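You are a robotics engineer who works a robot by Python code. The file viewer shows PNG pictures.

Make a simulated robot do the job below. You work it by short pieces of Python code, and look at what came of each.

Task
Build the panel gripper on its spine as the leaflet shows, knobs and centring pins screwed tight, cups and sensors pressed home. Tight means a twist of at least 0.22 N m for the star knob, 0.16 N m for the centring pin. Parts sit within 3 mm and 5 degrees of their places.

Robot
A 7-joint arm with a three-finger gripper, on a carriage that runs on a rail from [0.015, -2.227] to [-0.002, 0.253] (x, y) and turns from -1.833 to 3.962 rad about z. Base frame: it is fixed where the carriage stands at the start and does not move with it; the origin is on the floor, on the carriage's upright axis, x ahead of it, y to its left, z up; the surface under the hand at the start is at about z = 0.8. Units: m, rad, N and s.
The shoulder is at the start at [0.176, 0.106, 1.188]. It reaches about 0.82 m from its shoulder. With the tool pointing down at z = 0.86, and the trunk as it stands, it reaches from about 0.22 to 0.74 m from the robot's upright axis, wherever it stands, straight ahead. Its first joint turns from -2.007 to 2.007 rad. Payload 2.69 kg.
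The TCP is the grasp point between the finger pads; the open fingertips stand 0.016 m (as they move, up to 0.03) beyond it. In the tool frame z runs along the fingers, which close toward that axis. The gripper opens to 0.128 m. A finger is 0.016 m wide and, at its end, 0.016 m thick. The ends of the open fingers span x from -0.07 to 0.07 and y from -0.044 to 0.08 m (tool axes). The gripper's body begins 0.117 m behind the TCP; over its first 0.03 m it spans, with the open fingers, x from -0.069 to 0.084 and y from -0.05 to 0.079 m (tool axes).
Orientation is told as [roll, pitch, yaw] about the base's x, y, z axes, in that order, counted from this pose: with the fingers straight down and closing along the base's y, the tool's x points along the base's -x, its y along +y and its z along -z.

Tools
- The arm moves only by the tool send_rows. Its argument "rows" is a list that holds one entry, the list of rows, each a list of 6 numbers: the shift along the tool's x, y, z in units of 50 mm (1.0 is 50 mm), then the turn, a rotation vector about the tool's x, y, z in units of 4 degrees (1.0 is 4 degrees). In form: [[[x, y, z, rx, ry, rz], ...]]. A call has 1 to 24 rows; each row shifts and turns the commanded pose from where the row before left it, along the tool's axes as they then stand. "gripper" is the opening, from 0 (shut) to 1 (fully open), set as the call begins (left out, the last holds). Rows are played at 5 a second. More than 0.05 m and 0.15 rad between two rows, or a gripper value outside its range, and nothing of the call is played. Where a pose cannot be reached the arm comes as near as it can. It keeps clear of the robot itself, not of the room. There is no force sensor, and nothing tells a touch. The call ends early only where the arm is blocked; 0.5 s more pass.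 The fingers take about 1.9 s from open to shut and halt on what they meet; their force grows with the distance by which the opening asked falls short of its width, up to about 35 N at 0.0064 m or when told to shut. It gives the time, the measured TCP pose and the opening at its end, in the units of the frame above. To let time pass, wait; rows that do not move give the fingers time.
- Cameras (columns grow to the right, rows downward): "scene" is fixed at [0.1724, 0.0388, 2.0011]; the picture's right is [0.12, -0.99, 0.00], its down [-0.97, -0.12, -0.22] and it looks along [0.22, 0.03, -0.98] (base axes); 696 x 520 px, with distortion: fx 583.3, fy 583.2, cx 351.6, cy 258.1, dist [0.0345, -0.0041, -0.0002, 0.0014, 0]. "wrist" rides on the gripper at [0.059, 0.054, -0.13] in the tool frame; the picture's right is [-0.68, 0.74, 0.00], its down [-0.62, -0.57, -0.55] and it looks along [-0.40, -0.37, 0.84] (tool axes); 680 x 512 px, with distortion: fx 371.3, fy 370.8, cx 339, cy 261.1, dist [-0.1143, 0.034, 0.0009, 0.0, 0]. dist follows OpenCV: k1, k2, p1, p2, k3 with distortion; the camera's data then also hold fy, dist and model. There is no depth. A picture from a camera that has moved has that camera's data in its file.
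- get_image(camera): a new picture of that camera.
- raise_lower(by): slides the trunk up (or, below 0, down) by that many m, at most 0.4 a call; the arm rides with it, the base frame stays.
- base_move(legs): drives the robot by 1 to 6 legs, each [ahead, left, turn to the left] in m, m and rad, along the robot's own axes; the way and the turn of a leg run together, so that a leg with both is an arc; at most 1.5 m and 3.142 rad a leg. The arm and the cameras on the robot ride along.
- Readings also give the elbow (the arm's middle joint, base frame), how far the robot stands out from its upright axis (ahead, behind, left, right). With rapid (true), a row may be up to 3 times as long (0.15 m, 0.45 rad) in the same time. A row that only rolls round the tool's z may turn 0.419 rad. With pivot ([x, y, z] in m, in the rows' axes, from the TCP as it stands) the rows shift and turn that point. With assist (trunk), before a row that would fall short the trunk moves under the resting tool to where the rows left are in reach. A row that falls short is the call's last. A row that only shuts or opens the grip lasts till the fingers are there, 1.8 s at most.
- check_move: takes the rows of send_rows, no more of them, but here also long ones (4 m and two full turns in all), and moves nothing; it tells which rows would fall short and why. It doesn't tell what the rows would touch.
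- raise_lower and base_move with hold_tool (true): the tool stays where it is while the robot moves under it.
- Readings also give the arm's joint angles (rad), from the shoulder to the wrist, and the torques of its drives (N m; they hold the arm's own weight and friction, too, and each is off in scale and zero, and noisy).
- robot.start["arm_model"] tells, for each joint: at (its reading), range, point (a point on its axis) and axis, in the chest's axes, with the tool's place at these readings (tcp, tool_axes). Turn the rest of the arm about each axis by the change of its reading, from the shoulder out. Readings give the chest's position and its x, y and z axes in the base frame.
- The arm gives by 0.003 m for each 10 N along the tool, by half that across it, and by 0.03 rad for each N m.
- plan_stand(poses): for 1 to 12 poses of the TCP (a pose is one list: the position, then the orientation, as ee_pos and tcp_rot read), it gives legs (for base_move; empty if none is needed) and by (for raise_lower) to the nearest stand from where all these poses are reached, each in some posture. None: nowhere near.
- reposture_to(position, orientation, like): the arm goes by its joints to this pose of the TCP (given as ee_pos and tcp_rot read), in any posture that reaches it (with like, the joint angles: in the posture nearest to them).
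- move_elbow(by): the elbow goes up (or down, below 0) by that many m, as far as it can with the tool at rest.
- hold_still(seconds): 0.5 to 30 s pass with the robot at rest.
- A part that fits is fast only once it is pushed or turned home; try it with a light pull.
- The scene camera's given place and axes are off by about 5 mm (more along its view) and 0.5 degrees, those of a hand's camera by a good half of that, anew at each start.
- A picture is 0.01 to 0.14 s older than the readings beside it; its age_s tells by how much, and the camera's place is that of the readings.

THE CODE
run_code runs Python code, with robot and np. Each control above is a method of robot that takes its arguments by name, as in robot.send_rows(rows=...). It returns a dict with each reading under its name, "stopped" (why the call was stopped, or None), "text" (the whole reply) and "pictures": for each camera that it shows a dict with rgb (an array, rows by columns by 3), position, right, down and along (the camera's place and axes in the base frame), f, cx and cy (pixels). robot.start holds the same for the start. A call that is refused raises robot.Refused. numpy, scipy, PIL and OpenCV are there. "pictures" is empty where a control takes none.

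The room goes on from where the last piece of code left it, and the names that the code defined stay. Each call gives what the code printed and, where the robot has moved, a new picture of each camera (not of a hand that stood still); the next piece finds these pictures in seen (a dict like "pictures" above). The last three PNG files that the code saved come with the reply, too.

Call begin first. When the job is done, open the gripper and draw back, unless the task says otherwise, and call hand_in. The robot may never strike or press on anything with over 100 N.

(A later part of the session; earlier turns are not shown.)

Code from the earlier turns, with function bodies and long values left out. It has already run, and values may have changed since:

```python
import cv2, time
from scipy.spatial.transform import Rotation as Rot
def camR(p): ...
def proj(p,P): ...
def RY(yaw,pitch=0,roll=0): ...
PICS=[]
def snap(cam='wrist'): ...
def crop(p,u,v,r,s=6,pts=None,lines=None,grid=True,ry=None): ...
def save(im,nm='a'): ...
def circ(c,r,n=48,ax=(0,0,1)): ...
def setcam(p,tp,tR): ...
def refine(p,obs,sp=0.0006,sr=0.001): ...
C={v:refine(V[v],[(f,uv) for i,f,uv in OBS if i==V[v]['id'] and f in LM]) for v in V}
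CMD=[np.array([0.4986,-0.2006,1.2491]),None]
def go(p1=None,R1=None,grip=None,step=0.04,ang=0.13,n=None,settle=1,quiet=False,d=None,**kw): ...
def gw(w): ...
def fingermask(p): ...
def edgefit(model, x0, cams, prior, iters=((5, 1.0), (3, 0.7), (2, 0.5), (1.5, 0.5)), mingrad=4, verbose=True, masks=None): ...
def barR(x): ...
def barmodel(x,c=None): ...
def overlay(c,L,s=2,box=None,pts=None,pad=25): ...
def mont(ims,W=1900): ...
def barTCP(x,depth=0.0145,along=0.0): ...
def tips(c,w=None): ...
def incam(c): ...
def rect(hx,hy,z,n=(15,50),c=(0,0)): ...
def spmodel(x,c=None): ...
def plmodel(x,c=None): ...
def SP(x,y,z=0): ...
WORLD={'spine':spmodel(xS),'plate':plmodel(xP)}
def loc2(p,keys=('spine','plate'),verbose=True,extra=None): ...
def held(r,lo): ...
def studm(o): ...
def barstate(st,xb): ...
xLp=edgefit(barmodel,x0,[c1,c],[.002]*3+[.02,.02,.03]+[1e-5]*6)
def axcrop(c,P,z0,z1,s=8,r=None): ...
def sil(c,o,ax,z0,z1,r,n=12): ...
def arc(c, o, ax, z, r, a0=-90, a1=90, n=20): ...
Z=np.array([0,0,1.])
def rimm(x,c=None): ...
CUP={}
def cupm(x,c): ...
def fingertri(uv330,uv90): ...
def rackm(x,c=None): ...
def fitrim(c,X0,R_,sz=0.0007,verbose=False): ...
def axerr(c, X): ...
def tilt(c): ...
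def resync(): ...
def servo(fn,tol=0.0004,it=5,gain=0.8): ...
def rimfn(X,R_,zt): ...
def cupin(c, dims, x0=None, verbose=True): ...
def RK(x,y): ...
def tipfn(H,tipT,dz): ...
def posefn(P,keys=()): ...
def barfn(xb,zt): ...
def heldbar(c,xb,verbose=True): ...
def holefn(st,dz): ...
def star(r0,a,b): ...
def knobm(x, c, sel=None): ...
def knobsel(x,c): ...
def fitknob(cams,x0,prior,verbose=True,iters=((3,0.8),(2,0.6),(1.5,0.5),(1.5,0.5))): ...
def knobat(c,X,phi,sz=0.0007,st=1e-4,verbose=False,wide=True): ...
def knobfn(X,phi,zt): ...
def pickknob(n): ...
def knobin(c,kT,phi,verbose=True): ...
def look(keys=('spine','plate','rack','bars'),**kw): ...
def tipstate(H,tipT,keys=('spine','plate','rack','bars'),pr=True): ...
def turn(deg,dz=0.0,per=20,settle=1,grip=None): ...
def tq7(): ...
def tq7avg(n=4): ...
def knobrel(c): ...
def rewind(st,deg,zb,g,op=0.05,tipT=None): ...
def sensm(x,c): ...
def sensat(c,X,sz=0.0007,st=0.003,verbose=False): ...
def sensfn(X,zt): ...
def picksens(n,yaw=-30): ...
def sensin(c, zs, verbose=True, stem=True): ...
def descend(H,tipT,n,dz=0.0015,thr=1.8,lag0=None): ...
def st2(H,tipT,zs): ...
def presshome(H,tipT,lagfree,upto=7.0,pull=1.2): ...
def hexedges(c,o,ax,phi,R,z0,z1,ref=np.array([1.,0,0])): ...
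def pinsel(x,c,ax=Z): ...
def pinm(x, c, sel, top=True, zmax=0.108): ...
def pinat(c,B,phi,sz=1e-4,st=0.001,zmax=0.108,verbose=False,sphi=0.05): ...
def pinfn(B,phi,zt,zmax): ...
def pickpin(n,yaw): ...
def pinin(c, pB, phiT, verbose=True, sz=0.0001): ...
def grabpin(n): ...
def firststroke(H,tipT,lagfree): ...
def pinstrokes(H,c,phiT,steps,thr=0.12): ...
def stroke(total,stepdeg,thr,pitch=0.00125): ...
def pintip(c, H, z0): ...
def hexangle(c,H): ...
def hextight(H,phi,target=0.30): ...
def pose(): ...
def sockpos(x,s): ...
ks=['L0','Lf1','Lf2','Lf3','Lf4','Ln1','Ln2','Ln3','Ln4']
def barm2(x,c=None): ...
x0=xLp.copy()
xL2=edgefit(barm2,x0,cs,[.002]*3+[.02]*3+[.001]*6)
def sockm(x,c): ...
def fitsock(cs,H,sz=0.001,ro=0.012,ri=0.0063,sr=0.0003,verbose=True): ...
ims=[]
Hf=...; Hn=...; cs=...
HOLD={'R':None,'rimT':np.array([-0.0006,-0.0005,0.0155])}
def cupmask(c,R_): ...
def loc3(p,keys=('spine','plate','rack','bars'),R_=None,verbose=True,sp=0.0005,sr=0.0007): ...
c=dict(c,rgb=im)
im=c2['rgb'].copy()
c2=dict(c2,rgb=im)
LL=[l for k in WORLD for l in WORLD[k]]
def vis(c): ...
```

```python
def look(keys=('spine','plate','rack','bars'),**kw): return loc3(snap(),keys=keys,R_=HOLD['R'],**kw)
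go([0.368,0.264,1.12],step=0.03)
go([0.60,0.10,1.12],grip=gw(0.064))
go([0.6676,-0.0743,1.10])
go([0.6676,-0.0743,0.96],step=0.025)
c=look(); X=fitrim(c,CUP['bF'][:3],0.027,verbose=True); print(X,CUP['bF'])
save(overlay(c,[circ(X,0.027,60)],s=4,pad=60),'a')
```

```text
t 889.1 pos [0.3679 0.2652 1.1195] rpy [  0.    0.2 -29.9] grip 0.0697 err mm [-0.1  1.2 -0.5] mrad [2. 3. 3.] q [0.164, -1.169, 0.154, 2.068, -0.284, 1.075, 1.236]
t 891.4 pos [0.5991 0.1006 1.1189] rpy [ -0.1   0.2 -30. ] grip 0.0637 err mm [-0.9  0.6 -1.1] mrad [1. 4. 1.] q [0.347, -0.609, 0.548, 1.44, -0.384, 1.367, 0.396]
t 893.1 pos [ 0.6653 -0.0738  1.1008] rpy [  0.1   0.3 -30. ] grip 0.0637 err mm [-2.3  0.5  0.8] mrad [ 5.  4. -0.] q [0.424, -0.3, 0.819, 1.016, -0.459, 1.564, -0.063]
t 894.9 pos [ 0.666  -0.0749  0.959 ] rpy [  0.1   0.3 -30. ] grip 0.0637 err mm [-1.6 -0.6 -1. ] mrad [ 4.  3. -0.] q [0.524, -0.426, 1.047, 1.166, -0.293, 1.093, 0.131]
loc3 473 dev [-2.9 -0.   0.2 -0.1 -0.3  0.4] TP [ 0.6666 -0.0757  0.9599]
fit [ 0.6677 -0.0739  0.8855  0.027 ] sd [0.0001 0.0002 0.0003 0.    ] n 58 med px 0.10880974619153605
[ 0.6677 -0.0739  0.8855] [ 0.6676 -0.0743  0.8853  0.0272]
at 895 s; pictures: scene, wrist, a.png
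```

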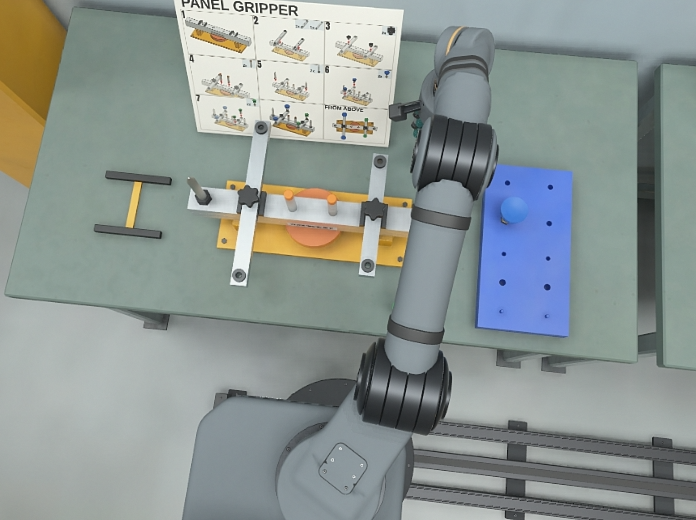

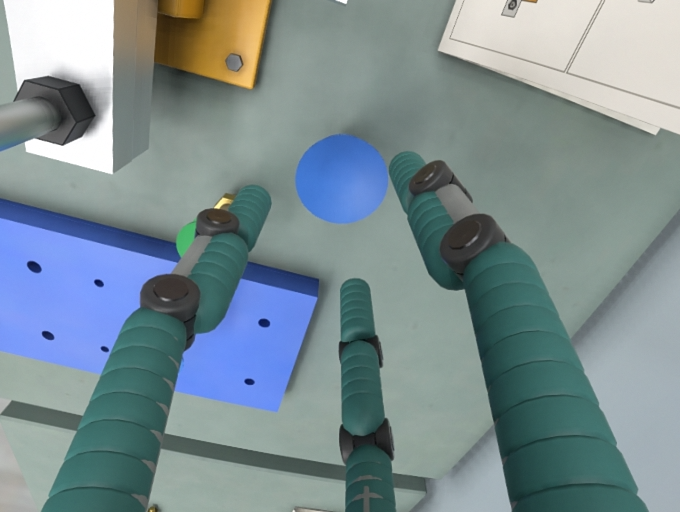

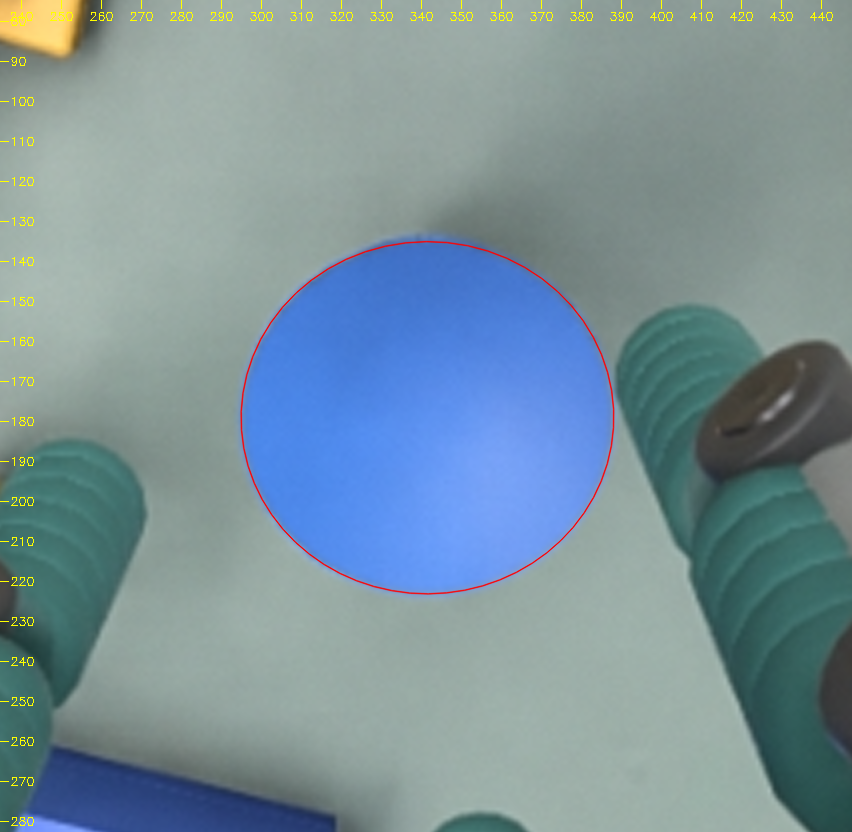

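```python
def grabcup(X,R_,close=True):
    go(d=[0,0,X[2]+0.036-CMD[0][2]],step=0.01,quiet=True)
    c=servo(rimfn(X,R_,0.036),tol=0.0006,it=4)
    X=fitrim(c,X,R_)
    go(d=[0,0,-0.0205],step=0.005,quiet=True)
    c=servo(rimfn(X,R_,0.0155),tol=0.0004,it=5)
    X=fitrim(c,X,R_); print('before',X,'tool',(c['TR'].T@(X-c['TP'])*1000).round(2))
    c0=c
    r=go(grip=0,settle=2)
    c=look(); Xc=fitrim(c,X,R_); rimT=c['TR'].T@(Xc-c['TP'])
    tipT=c['TR'].T@(Xc-0.082*Z-c['TP'])
    print('after',Xc,'rimT',(rimT*1000).round(2),'tipT',(tipT*1000).round(2))
    return c0,c,X,Xc,rimT,tipT
c0,c,X,Xc,rimT,tipT=grabcup(X,0.027)
save(mont([overlay(c0,[circ(X,0.027,60)],s=4,pad=40),overlay(c,[circ(Xc,0.027,60)],s=4,pad=40)]),'a')
```

```text
servo [ 1.58 -0.06  0.44] tilt mrad [-3.8  0.8]
   servo [0.7  0.41 0.66] tilt mrad [-4.   0.4]
   servo [-0.26  0.4   0.56] tilt mrad [-4.   0.7]
   servo [-0.77  0.95 -0.48] tilt mrad [-4.6  0.4]
   servo [-0.08  0.01 -0.08] tilt mrad [-3.4  0. ]
before [ 0.6677 -0.0739  0.8856] tool [ 0.07 -0.03 15.58]
t 901.0 pos [ 0.6685 -0.0735  0.9022] rpy [  0.1   0.3 -30. ] grip 0.0502 err mm [-0.3 -0.2  0.7] mrad [ 4.  3. -0.] q [0.511, -0.415, 1.182, 1.136, -0.255, 0.965, 0.169]
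loc3 479 dev [-3.3  0.6 -0.  -0.6 -0.6 -0.9] TP [ 0.6679 -0.074   0.9011]
after [ 0.6671 -0.0735  0.8858] rimT [ 0.89  0.15 15.37] tipT [ 0.63  0.3  97.37]
at 901 s; pictures: scene, wrist, a.png
```

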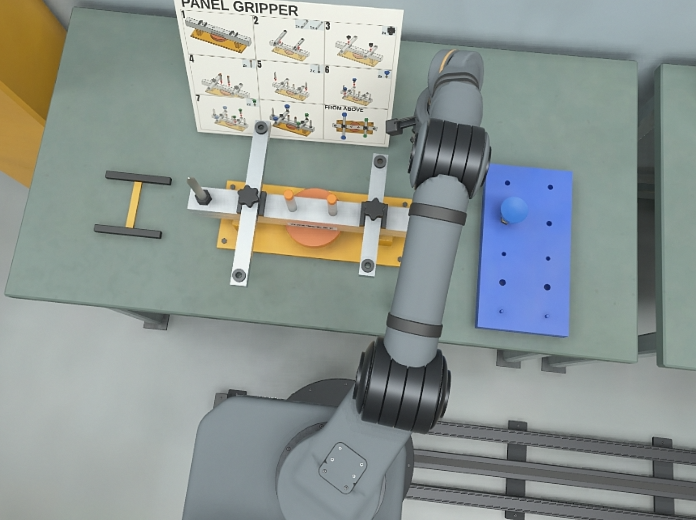

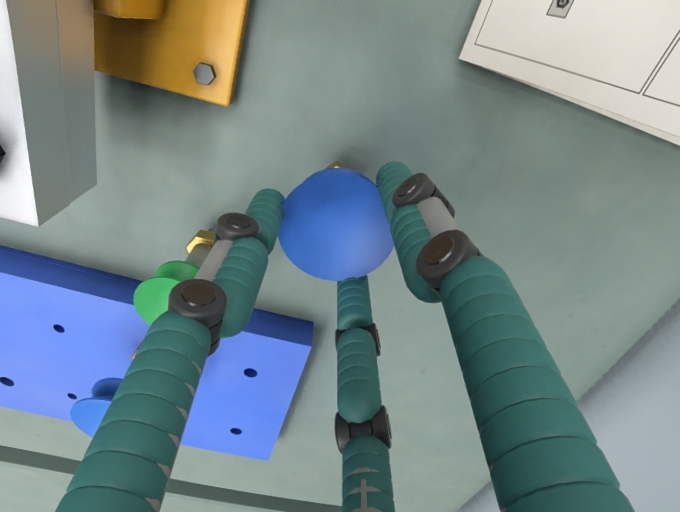

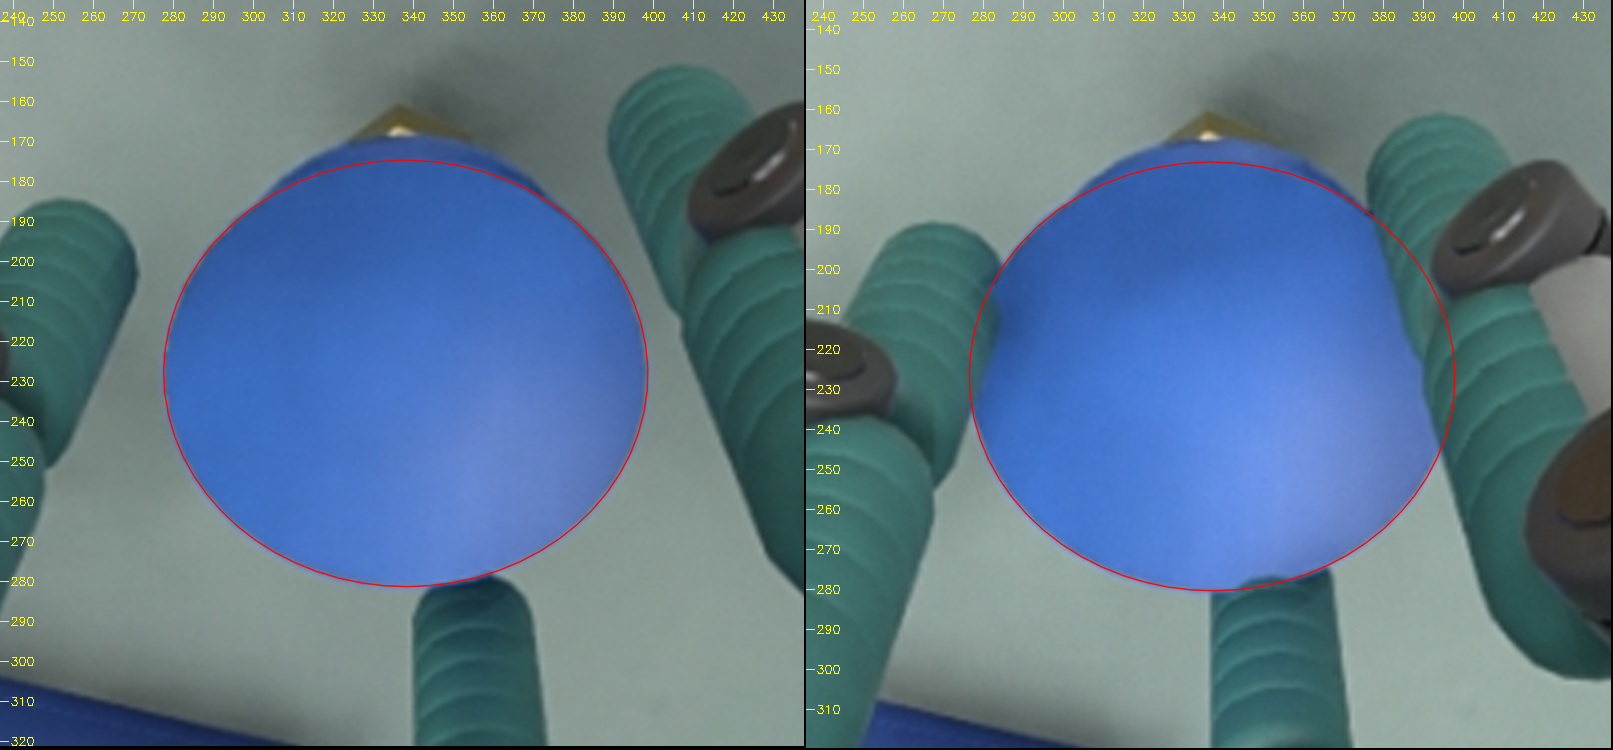

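```python
HOLD['R']=0.027; HOLD['rimT']=rimT.copy(); cg=c
r=go(d=[0,0,0.01],step=0.002); held(r,0.047); c1=look()
r=go(d=[0,0,0.22],step=0.015); held(r,0.047)
r=go([Hf[0],Hf[1],CMD[0][2]],step=0.025); held(r,0.047)
r=go([Hf[0]+0.001,Hf[1],Hf[2]+0.0974+0.015],step=0.012); held(r,0.047); c2=look()
save(mont([crop(k,338,215,70,4) for k in (cg,c1,c2)]),'a')
```

```text
t 902.3 pos [ 0.6659 -0.0723  0.9102] rpy [  0.1   0.3 -30. ] grip 0.0502 err mm [-2.9  1.  -1.3] mrad [ 4.  3. -0.] q [0.513, -0.421, 1.155, 1.155, -0.258, 0.974, 0.169]
loc3 480 dev [-2.6  1.1  0.1 -0.5 -0.2  0. ] TP [ 0.6666 -0.0729  0.9102]
t 905.8 pos [ 0.6694 -0.074   1.1315] rpy [  0.1   0.3 -30. ] grip 0.0502 err mm [ 0.6 -0.7 -0. ] mrad [ 4.  3. -0.] q [0.389, -0.255, 0.812, 0.902, -0.525, 1.719, -0.138]
t 909.4 pos [0.6666 0.2689 1.1314] rpy [  0.1   0.3 -30. ] grip 0.0502 err mm [-1.7  2.2 -0.1] mrad [ 4.  3. -0.] q [-0.201, -0.192, 0.995, 0.524, -0.653, 1.988, 0.26]
t 911.3 pos [0.669  0.2671 1.0429] rpy [  0.    0.3 -30. ] grip 0.0502 err mm [-0.3  0.4 -0.9] mrad [ 3.  4. -0.] q [0.031, -0.492, 1.082, 0.719, -0.475, 1.602, 0.506]
loc3 481 dev [-2.2 -2.1  1.  -1.   0.3 -1.3] TP [0.6679 0.2673 1.0421]
at 911 s; pictures: scene, wrist, a.png
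```

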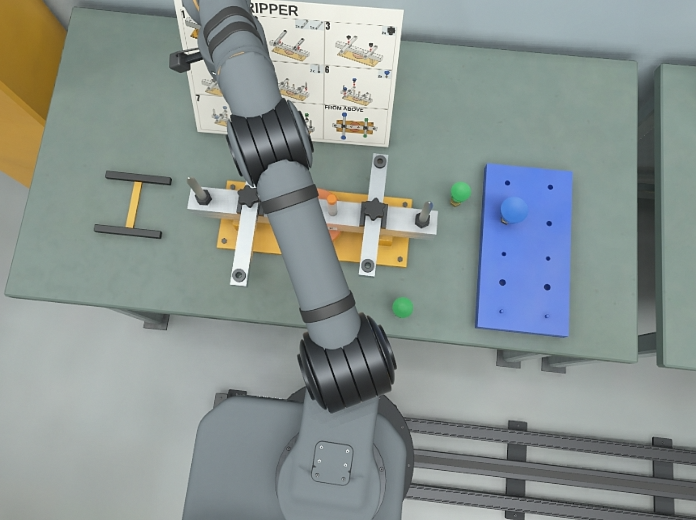

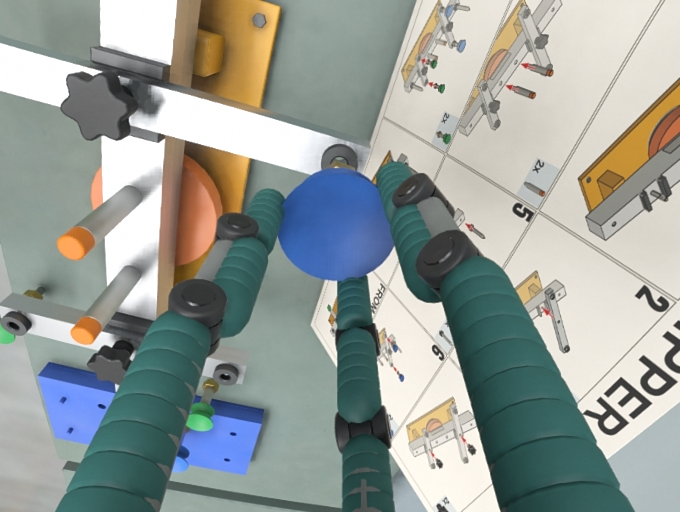

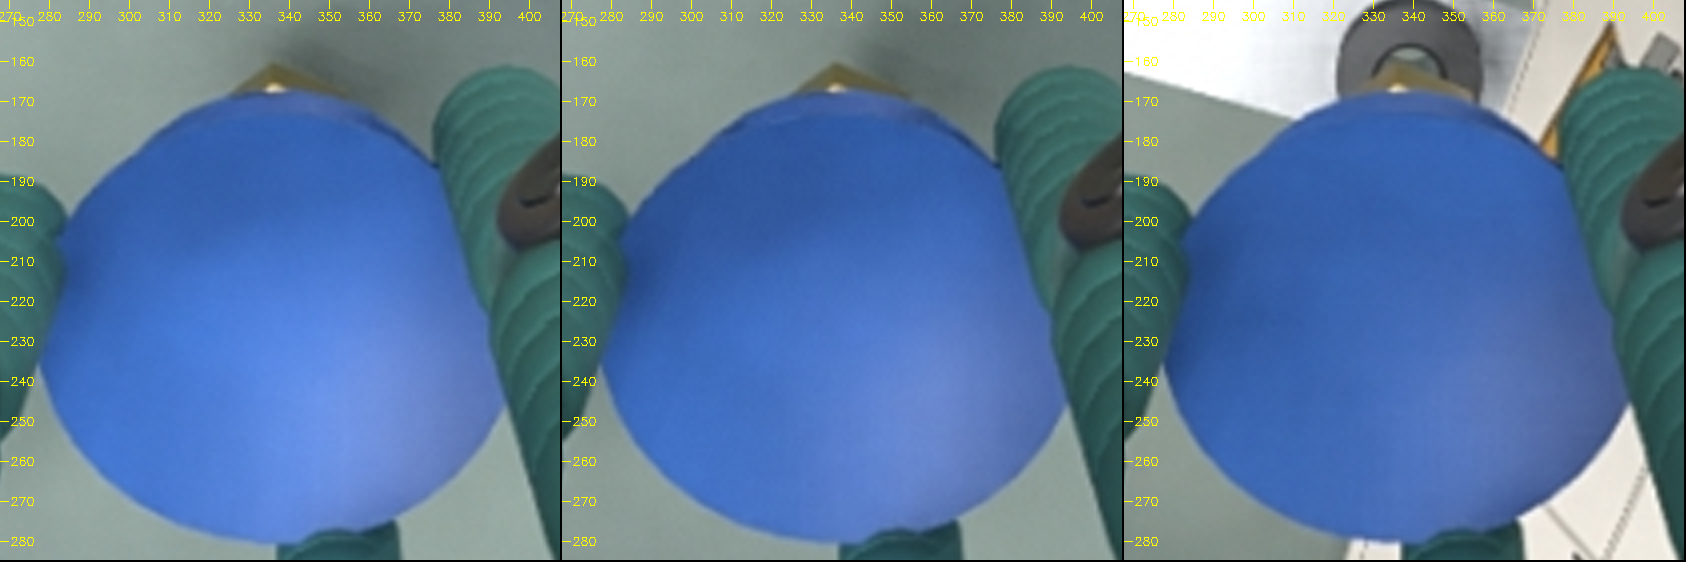

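```python
H=Hf.copy()
c=servo(tipfn(H,tipT,0.004),tol=0.0004,it=6)
ca=c
e,lag,c,lag0=descend(H,tipT,14)
save(mont([overlay(k,[circ(H,0.0124,40)],s=4,box=[270,130,410,290]) for k in (ca,c)]),'a')
```

```text
servo [ 0.93 -1.04 -9.28] tilt mrad [-1.5 -1.2]
   servo [ 0.78  0.09 -1.63] tilt mrad [-2.6 -0.2]
   servo [ 0.69 -0.28 -0.56] tilt mrad [-1.6 -0.2]
   servo [ 0.74 -0.2  -0.56] tilt mrad [-1.5 -0.4]
   servo [-0.69  0.74 -0.23] tilt mrad [-2.5  0.3]
   servo [-0.7   0.58  0.99] tilt mrad [-1.9 -0.2]
   tip-hole [ 0.7 -0.6  3.1] TP-CMD [-1.7 -0.6 -2.1] yaw -30.0 tq [-18.17, -5.69, 0.02, -0.36, -0.01] w 0.0502
   tip-hole [ 0.7 -0.6  2.8] TP-CMD [-1.7 -0.6 -0.9] yaw -30.0 tq [-17.76, -6.28, -0.06, -0.31, -0.03] w 0.0502
   tip-hole [ 0.6 -0.4  0.7] TP-CMD [-1.8 -0.5 -1.5] yaw -30.0 tq [-17.76, -6.15, -0.05, -0.29, -0.02] w 0.0502
   tip-hole [-0.8 -0.4 -0.9] TP-CMD [-3.1 -0.3 -1.6] yaw -30.0 tq [-17.91, -5.76, 0.04, -0.33, -0.03] w 0.0502
   tip-hole [-0.7 -0.2 -2.3] TP-CMD [-3.  -0.2 -1.5] yaw -30.0 tq [-18.44, -5.85, -0.06, -0.3, -0.02] w 0.0502
   tip-hole [-0.1  0.2 -2.8] TP-CMD [-2.2  0.  -0.5] yaw -30.0 tq [-17.84, -5.68, -0.3, -0.67, -0.01] w 0.0502
   tip-hole [-0.3  0.2 -4.5] TP-CMD [-2.6  0.1 -0.7] yaw -30.0 tq [-18.06, -5.78, -0.31, -0.43, 0.01] w 0.0502
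   tip-hole [-0.3  0.2 -6.6] TP-CMD [-2.6 -0.1 -1.3] yaw -30.0 tq [-17.94, -5.75, -0.46, -0.49, -0.02] w 0.0502
   tip-hole [-0.1  0.2 -7.8] TP-CMD [-2.5  0.1 -1. ] yaw -30.0 tq [-18.24, -5.93, -0.23, -0.39, -0.01] w 0.0502
   tip-hole [-0.2  0.3 -9.1] TP-CMD [-2.5  0.1 -0.9] yaw -30.0 tq [-18.51, -5.89, -0.24, -0.41, 0.01] w 0.0502
   tip-hole [ -0.2   0.2 -10.7] TP-CMD [-2.5  0.1 -0.9] yaw -30.0 tq [-18.46, -5.89, -0.13, -0.37, -0.01] w 0.0502
   tip-hole [ -0.2   0.2 -11.7] TP-CMD [-2.6  0.1 -0.5] yaw -30.0 tq [-17.93, -5.94, -0.09, -0.25, -0.09] w 0.0502
   tip-hole [ -0.1   0.4 -14.1] TP-CMD [-2.3  0.4 -1.3] yaw -30.0 tq [-18.49, -5.97, -0.12, -0.48, -0.03] w 0.0502
   tip-hole [ -0.1   0.3 -15.1] TP-CMD [-2.4  0.2 -0.8] yaw -30.0 tq [-17.91, -5.85, -0.12, -0.4, -0.06] w 0.0502
   tip-hole [ -0.    0.4 -15.7] TP-CMD [-2.1 -0.   0.1] yaw -30.0 tq [-16.54, -4.73, -0.01, -0.23, -0.07] w 0.0502
at 922 s; pictures: scene, wrist, a.png
```

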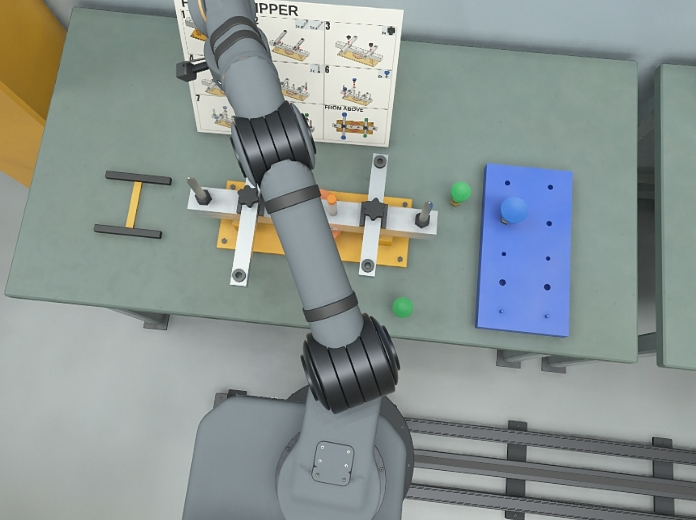

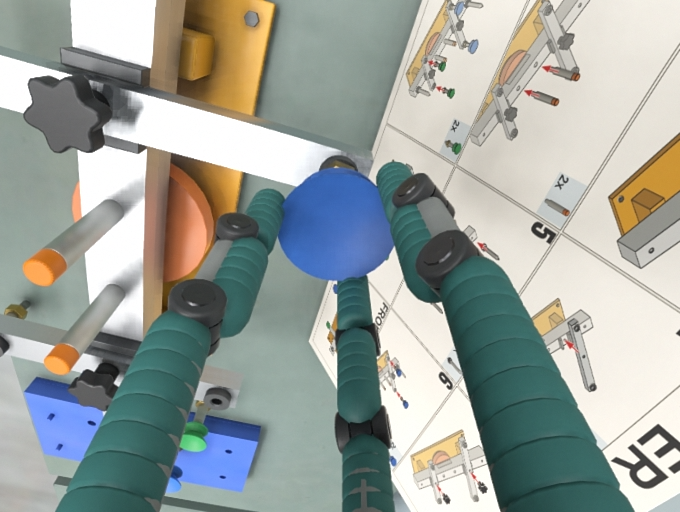

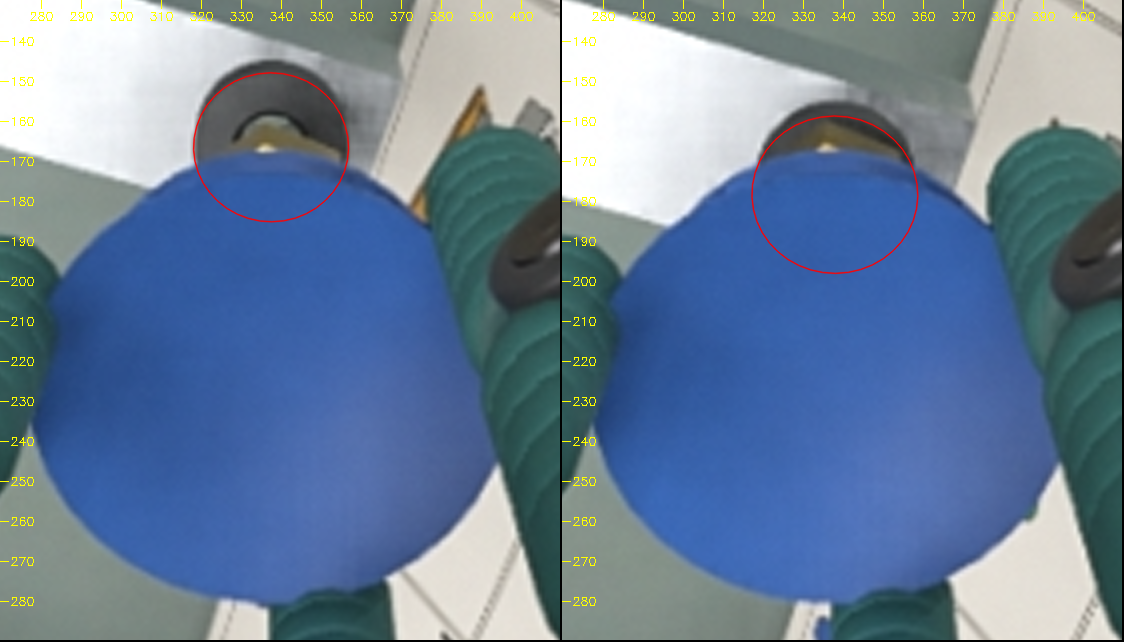

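```python
ca=c
ok,z0,c=presshome(H,tipT,-1.1,upto=8.0)
Xc=fitrim(c,c['TP']+c['TR']@rimT,0.027); print('rimT now',(c['TR'].T@(Xc-c['TP'])*1000).round(2),(rimT*1000).round(2))
save(mont([overlay(k,[circ(H,0.0124,40)],s=4,box=[270,130,410,290]) for k in (ca,c)]),'a')
```

```text
tip-hole [ -0.    0.4 -15.6] TP-CMD [-2.  -0.   0.2] yaw -30.0 tq [-16.54, -4.73, -0.01, -0.23, -0.07] w 0.0502
   tip-hole [  0.    0.4 -15.6] TP-CMD [-2.1  0.   2.2] yaw -30.0 tq [-15.02, -4.23, 0.0, -0.2, -0.05] w 0.0502
   tip-hole [  0.1   0.4 -15.6] TP-CMD [-2.1 -0.   4.1] yaw -30.0 tq [-12.48, -3.38, -0.03, -0.01, -0.07] w 0.0502
   tip-hole [  0.1   0.4 -15.8] TP-CMD [-2.1 -0.   6. ] yaw -30.0 tq [-10.87, -2.64, -0.04, -0.07, -0.12] w 0.0502
   tip-hole [  0.    0.3 -15.9] TP-CMD [-2.4 -0.1  7.9] yaw -30.0 tq [-10.25, -2.29, 0.13, -0.28, -0.01] w 0.0502
   tip-hole [  0.1   0.3 -15.8] TP-CMD [-2.1  0.  -2.2] yaw -30.0 tq [-20.6, -7.11, -0.14, -0.57, -0.06] w 0.0502
seat z -15.902092151498405 held under pull True
   tip-hole [  0.1   0.3 -15.9] TP-CMD [-2.2 -0.   1.4] yaw -30.0 tq [-15.74, -4.48, -0.12, -0.14, 0.0] w 0.0502
rimT now [ 0.96  0.15 15.34] [ 0.89  0.15 15.37]
at 928 s; pictures: scene, wrist, a.png
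```

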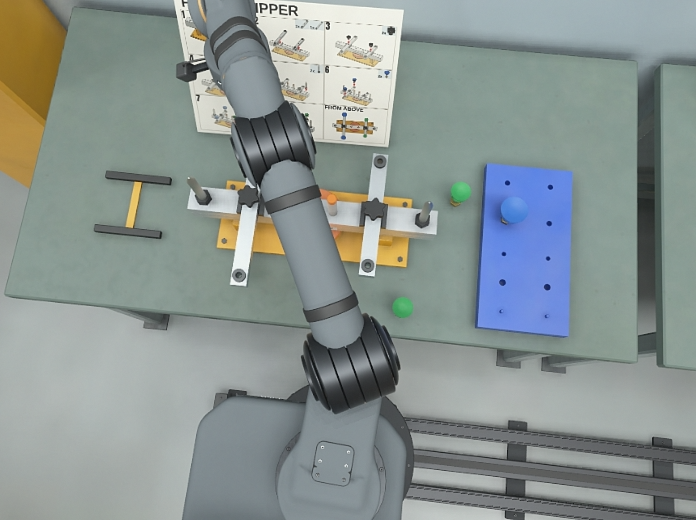

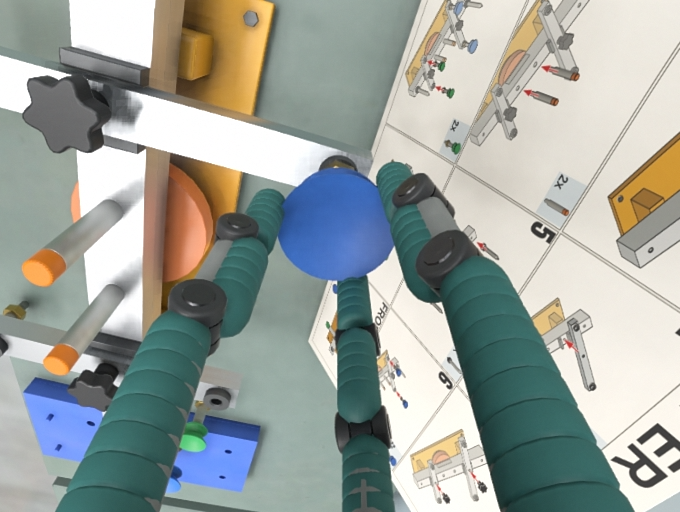

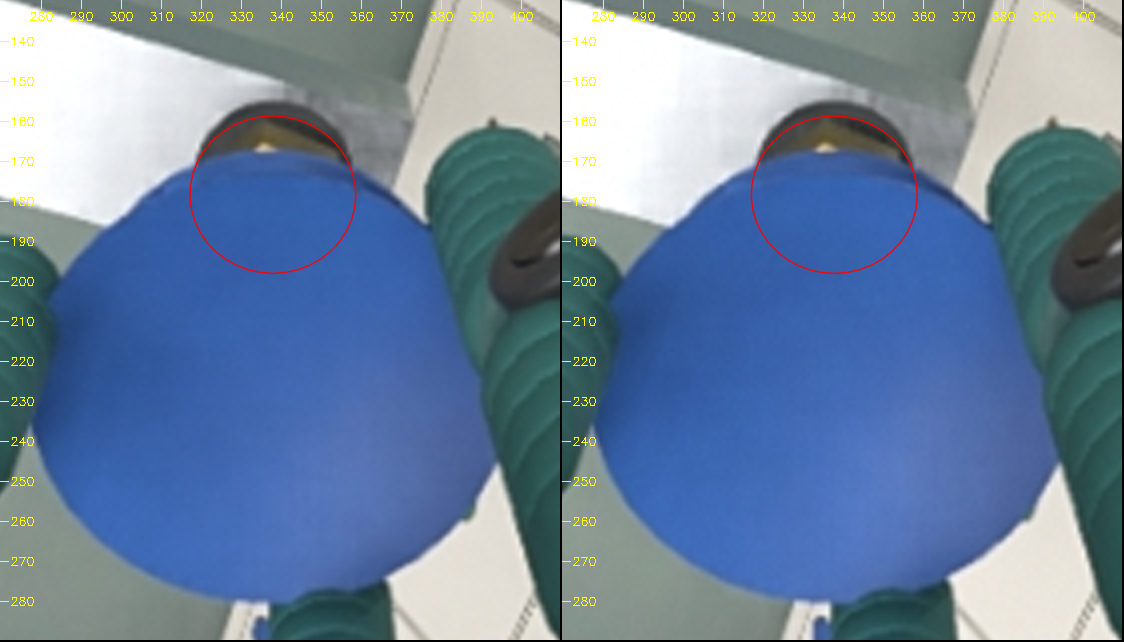

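```python
for i in range(4):
    go(d=[0,0,-0.0022],step=0.001,quiet=True); e,lag,c=tipstate(H,tipT)
print('unload')
go(d=[0,0,(lag[2]+1.1-1.0)/1000],step=0.002,quiet=True); e,lag,c=tipstate(H,tipT)
for i in range(4):
    go(d=[0,0,0.0006],step=0.0006,quiet=True); e,lag,c=tipstate(H,tipT)
Xc=fitrim(c,c['TP']+c['TR']@rimT,0.027); print('rimT now',(c['TR'].T@(Xc-c['TP'])*1000).round(2),(rimT*1000).round(2))
```

```text
tip-hole [  0.2   0.4 -15.8] TP-CMD [-2.2  0.   3.7] yaw -30.0 tq [-14.32, -4.09, -0.01, -0.36, -0.05] w 0.0502
   tip-hole [  0.1   0.3 -15.8] TP-CMD [-2.3 -0.   5.9] yaw -30.0 tq [-12.7, -3.17, 0.04, -0.45, 0.02] w 0.0502
   tip-hole [  0.2   0.4 -15.8] TP-CMD [-2.1  0.   8.1] yaw -30.0 tq [-10.38, -2.96, 0.23, -0.22, -0.04] w 0.0502
   tip-hole [  0.4   0.3 -15.9] TP-CMD [-2.3 -0.  10.2] yaw -30.0 tq [-8.81, -1.48, 0.17, -0.45, 0.02] w 0.0502
unload
   tip-hole [  0.4   0.4 -15.8] TP-CMD [-2.1  0.1 -0. ] yaw -30.0 tq [-18.46, -6.18, -0.11, -0.62, 0.02] w 0.0502
   tip-hole [  0.3   0.3 -15.8] TP-CMD [-2.2  0.  -0.7] yaw -30.0 tq [-18.28, -6.23, -0.13, -0.53, -0.03] w 0.0502
   tip-hole [  0.4   0.4 -15.8] TP-CMD [-2.1  0.1 -1.2] yaw -30.0 tq [-19.42, -7.32, -0.19, -0.53, -0.06] w 0.0502
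   tip-hole [  0.4   0.3 -15.8] TP-CMD [-2.1  0.  -1.9] yaw -30.0 tq [-19.98, -7.19, -0.18, -0.7, -0.04] w 0.0502
   tip-hole [  0.4   0.4 -15.7] TP-CMD [-2.   0.1 -2.4] yaw -30.0 tq [-21.06, -7.92, -0.19, -0.76, -0.05] w 0.0502
rimT now [ 1.    0.16 15.3 ] [ 0.89  0.15 15.37]
at 935 s; pictures: scene, wrist
```

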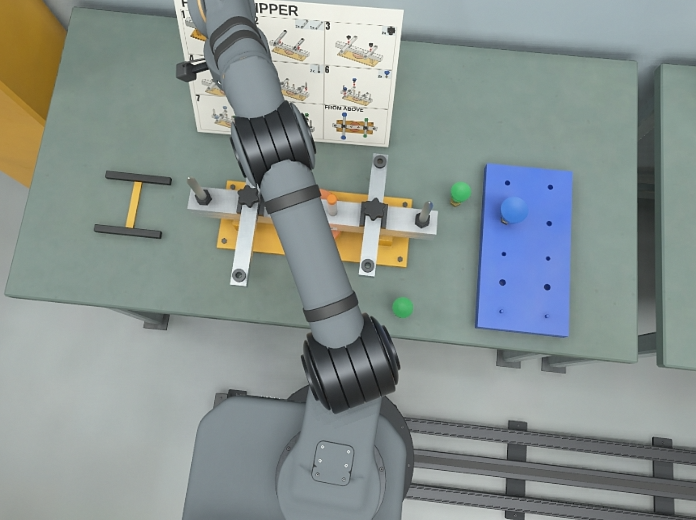

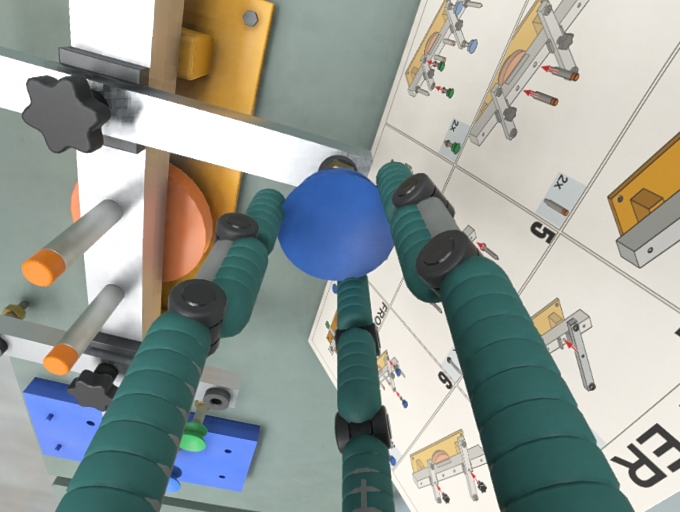

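```python
def release(H,tipT,lagfree,w):
    e,lag,c=tipstate(H,tipT)
    go(d=[0,0,-(7.5-(lag[2]-lagfree))/1000],step=0.001,quiet=True); e,lag,c=tipstate(H,tipT)
    go(d=[0,0,(lag[2]-lagfree-0.7)/1000],step=0.002,quiet=True); e,lag,c=tipstate(H,tipT)
    go(grip=gw(w),settle=4); c=look()
    return c
c=release(H,tipT,-1.1,0.066); HOLD['R']=None
Xc=fitrim(c,H+[0,0,0.066],0.027,verbose=True); print('rim-socket',(Xc-H)*1000)
go(d=[0,0,0.03],step=0.006); go(d=[0,0,0.09],step=0.015); C['B1']=look()
go([0.62,0.0,1.13]); go([0.5662,-0.2494,1.10]); go([0.5662,-0.2494,0.97],step=0.025)
c=look(); X=fitrim(c,CUP['bR'][:3],0.027,verbose=True); print(X,CUP['bR'])
save(mont([overlay(C['B1'],[circ(Xc,0.027,60)],s=4,pad=50),overlay(c,[circ(X,0.027,60)],s=4,pad=50)]),'a')
```

```text
tip-hole [  0.4   0.4 -15.8] TP-CMD [-2.   0.1 -2.4] yaw -30.0 tq [-21.06, -7.92, -0.19, -0.76, -0.05] w 0.0502
   tip-hole [  0.4   0.4 -15.8] TP-CMD [-2.2  0.   6.3] yaw -30.0 tq [-11.01, -3.36, -0.21, -0.38, -0.02] w 0.0502
   tip-hole [  0.4   0.3 -15.9] TP-CMD [-2.2  0.  -0.5] yaw -29.9 tq [-16.21, -4.63, -0.04, 0.03, 0.02] w 0.0502
t 939.6 pos [0.6676 0.2665 1.0131] rpy [ -0.2   0.1 -30. ] grip 0.0657 err mm [-3.7  0.4 -0.2] mrad [-2.  3. -0.] q [0.063, -0.531, 1.124, 0.759, -0.435, 1.497, 0.555]
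loc3 522 dev [-0.3 -1.5  1.7 -0.6 -0.1 -0.8] TP [0.6682 0.2657 1.012 ]
fit [0.6685 0.2666 0.9974 0.027 ] sd [0.0001 0.0001 0.0002 0.    ] n 54 med px 0.1079522290833485
rim-socket [ 0.1487 -0.113  66.0196]
t 941.0 pos [0.6694 0.2665 1.0436] rpy [ -0.2   0.1 -30. ] grip 0.0657 err mm [-1.9  0.4  0.3] mrad [-2.  3. -0.] q [0.019, -0.473, 1.073, 0.735, -0.473, 1.593, 0.504]
t 943.0 pos [0.6696 0.2678 1.1313] rpy [ -0.2   0.1 -30. ] grip 0.0657 err mm [-1.7  1.7 -2. ] mrad [-2.  3. -0.] q [-0.236, -0.143, 1.018, 0.476, -0.675, 2.028, 0.225]
loc3 523 dev [-0.  -1.8  1.  -1.   0.3 -0.3] TP [0.6688 0.2665 1.132 ]
t 945.1 pos [0.6204 0.0016 1.1291] rpy [ -0.2   0.1 -29.9] grip 0.0657 err mm [ 0.4  1.6 -0.9] mrad [-2.  3.  3.] q [0.463, -0.517, 0.586, 1.337, -0.415, 1.447, 0.161]
t 947.1 pos [ 0.5643 -0.2457  1.1007] rpy [ -0.1   0.1 -30.1] grip 0.0657 err mm [-1.9  3.7  0.7] mrad [-1.  3. -1.] q [0.792, -0.358, 0.677, 1.292, -0.396, 1.389, -0.305]
t 948.9 pos [ 0.5641 -0.2481  0.9697] rpy [ -0.1   0.1 -30.1] grip 0.0657 err mm [-2.1  1.3 -0.3] mrad [-1.  3. -1.] q [0.817, -0.386, 0.897, 1.445, -0.25, 0.932, -0.152]
loc3 524 dev [-0.1 -0.2  0.1 -0.1 -0.9  0.4] TP [ 0.5648 -0.2496  0.97  ]
fit [ 0.5662 -0.2494  0.8973  0.027 ] sd [0.0001 0.0001 0.0003 0.    ] n 58 med px 0.126332529045585
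[ 0.5662 -0.2494  0.8973] [ 0.5662 -0.2494  0.8973]
at 949 s; pictures: scene, wrist, a.png
```

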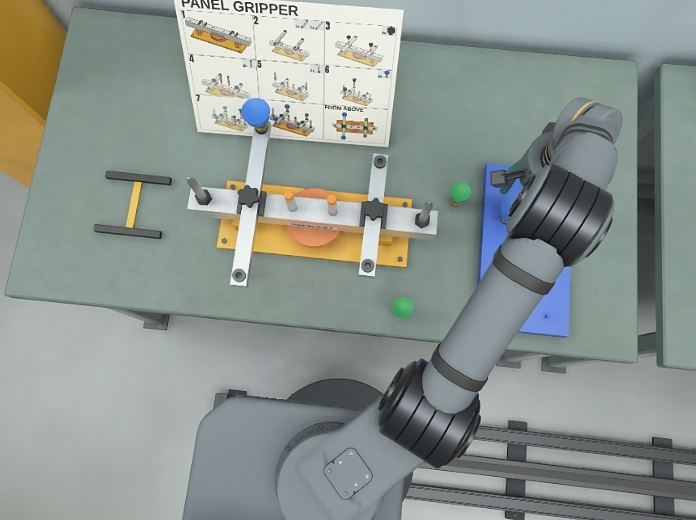

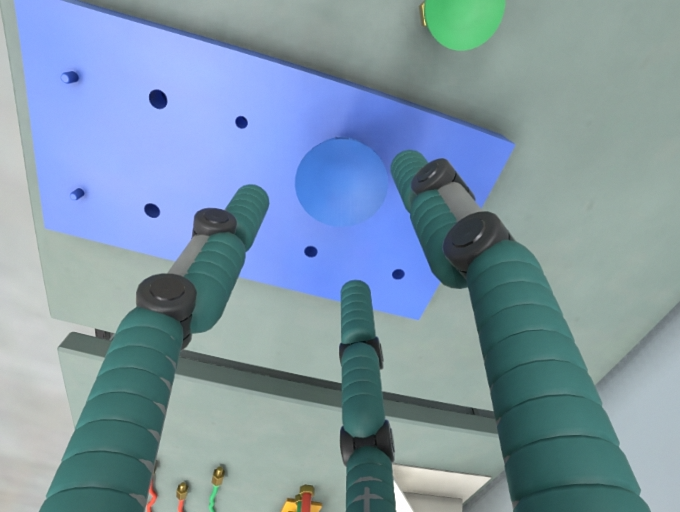

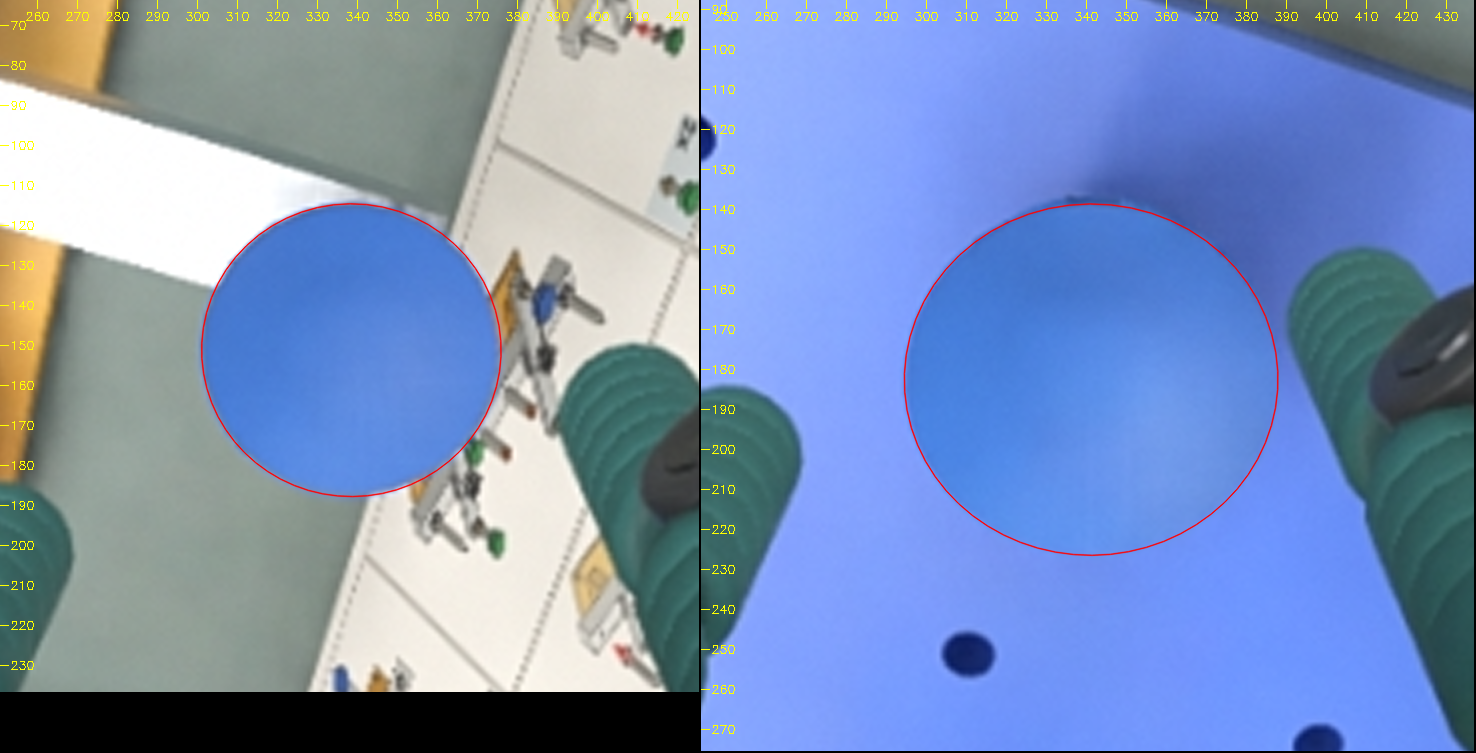

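```python
FIN={'bF':Xc.copy()}
go(grip=gw(0.063),quiet=True)
c0,c,X,Xc,rimT,tipT=grabcup(X,0.027)
HOLD['R']=0.027; HOLD['rimT']=rimT.copy(); cg=c
for i in range(5):
    r=go(d=[0,0,0.005],step=0.0015); held(r,0.047); print(r['joint torques'])
c1=look()
save(mont([overlay(c0,[circ(X,0.027,60)],s=4,pad=20),overlay(cg,[circ(Xc,0.027,60)],s=4,pad=20),overlay(c1,[circ(rimT,0.027,60)@c1['TR'].T+c1['TP']],s=4,pad=20)],2000),'a')
```

```text
servo [1.32 0.09 0.16] tilt mrad [-3.  -1.2]
   servo [ 0.03  0.66 -0.09] tilt mrad [-2.3 -0.8]
   servo [ 0.09 -0.28 -0.03] tilt mrad [-2.2 -0.9]
   servo [ 0.32  0.79 -0.95] tilt mrad [-3.1 -1.1]
   servo [0.11 0.46 0.24] tilt mrad [-2.5 -0.4]
   servo [ 0.07 -0.81  0.21] tilt mrad [-2.6 -1.1]
   servo [-0.12  0.11  0.22] tilt mrad [-2.1 -1.4]
before [ 0.5662 -0.2492  0.8975] tool [ 0.16  0.04 15.28]
t 956.4 pos [ 0.5659 -0.2478  0.9134] rpy [ -0.1   0.1 -30.1] grip 0.0505 err mm [-1.8  0.6  1. ] mrad [-1.  3. -1.] q [0.85, -0.431, 1.04, 1.408, -0.215, 0.808, -0.103]
loc3 532 dev [-0.2  0.2  0.   0.3 -0.3  0. ] TP [ 0.5665 -0.2495  0.9128]
after [ 0.5668 -0.25    0.8976] rimT [-0.57 -0.27 15.24] tipT [-0.71 -0.03 97.24]
t 957.5 pos [ 0.5664 -0.2491  0.9178] rpy [ -0.1   0.2 -30.1] grip 0.0505 err mm [-1.3 -0.7  0.4] mrad [ 0.  4. -1.] q [0.848, -0.431, 1.03, 1.412, -0.216, 0.819, -0.106]
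[-0.17, -0.62, -16.07, -4.72, -0.08, -0.26, -0.03]
t 958.7 pos [ 0.5667 -0.2477  0.9228] rpy [ -0.1   0.1 -30.1] grip 0.0505 err mm [-1.   0.7  0.4] mrad [-1.  3. -1.] q [0.848, -0.431, 1.016, 1.417, -0.22, 0.829, -0.106]
[-0.27, -0.81, -16.04, -4.58, -0.09, -0.21, -0.06]
t 959.8 pos [ 0.5663 -0.2468  0.9266] rpy [ -0.2   0.1 -30.1] grip 0.0505 err mm [-1.4  1.6 -0.8] mrad [-2.  4. -1.] q [0.846, -0.431, 1.005, 1.419, -0.223, 0.836, -0.108]
[-0.49, -0.66, -16.7, -5.06, -0.05, -0.16, -0.06]
t 960.9 pos [ 0.5672 -0.2474  0.9317] rpy [ -0.1   0.1 -30.1] grip 0.0505 err mm [-0.5  1.  -0.7] mrad [-1.  3. -1.] q [0.846, -0.429, 0.991, 1.421, -0.227, 0.852, -0.113]
[-0.44, -0.4, -15.96, -4.97, -0.11, -0.21, -0.08]
t 962.1 pos [ 0.5651 -0.2497  0.9365] rpy [ -0.1   0.1 -30.1] grip 0.0505 err mm [-2.6 -1.3 -0.9] mrad [-1.  3. -1.] q [0.848, -0.428, 0.981, 1.424, -0.229, 0.86, -0.119]
[0.01, -0.8, -15.75, -5.11, -0.13, -0.21, -0.06]
loc3 533 dev [-0.3  0.3  0.9 -0.3  0.1  0.3] TP [ 0.5659 -0.2495  0.9363]
at 962 s; pictures: scene, wrist, a.png
```

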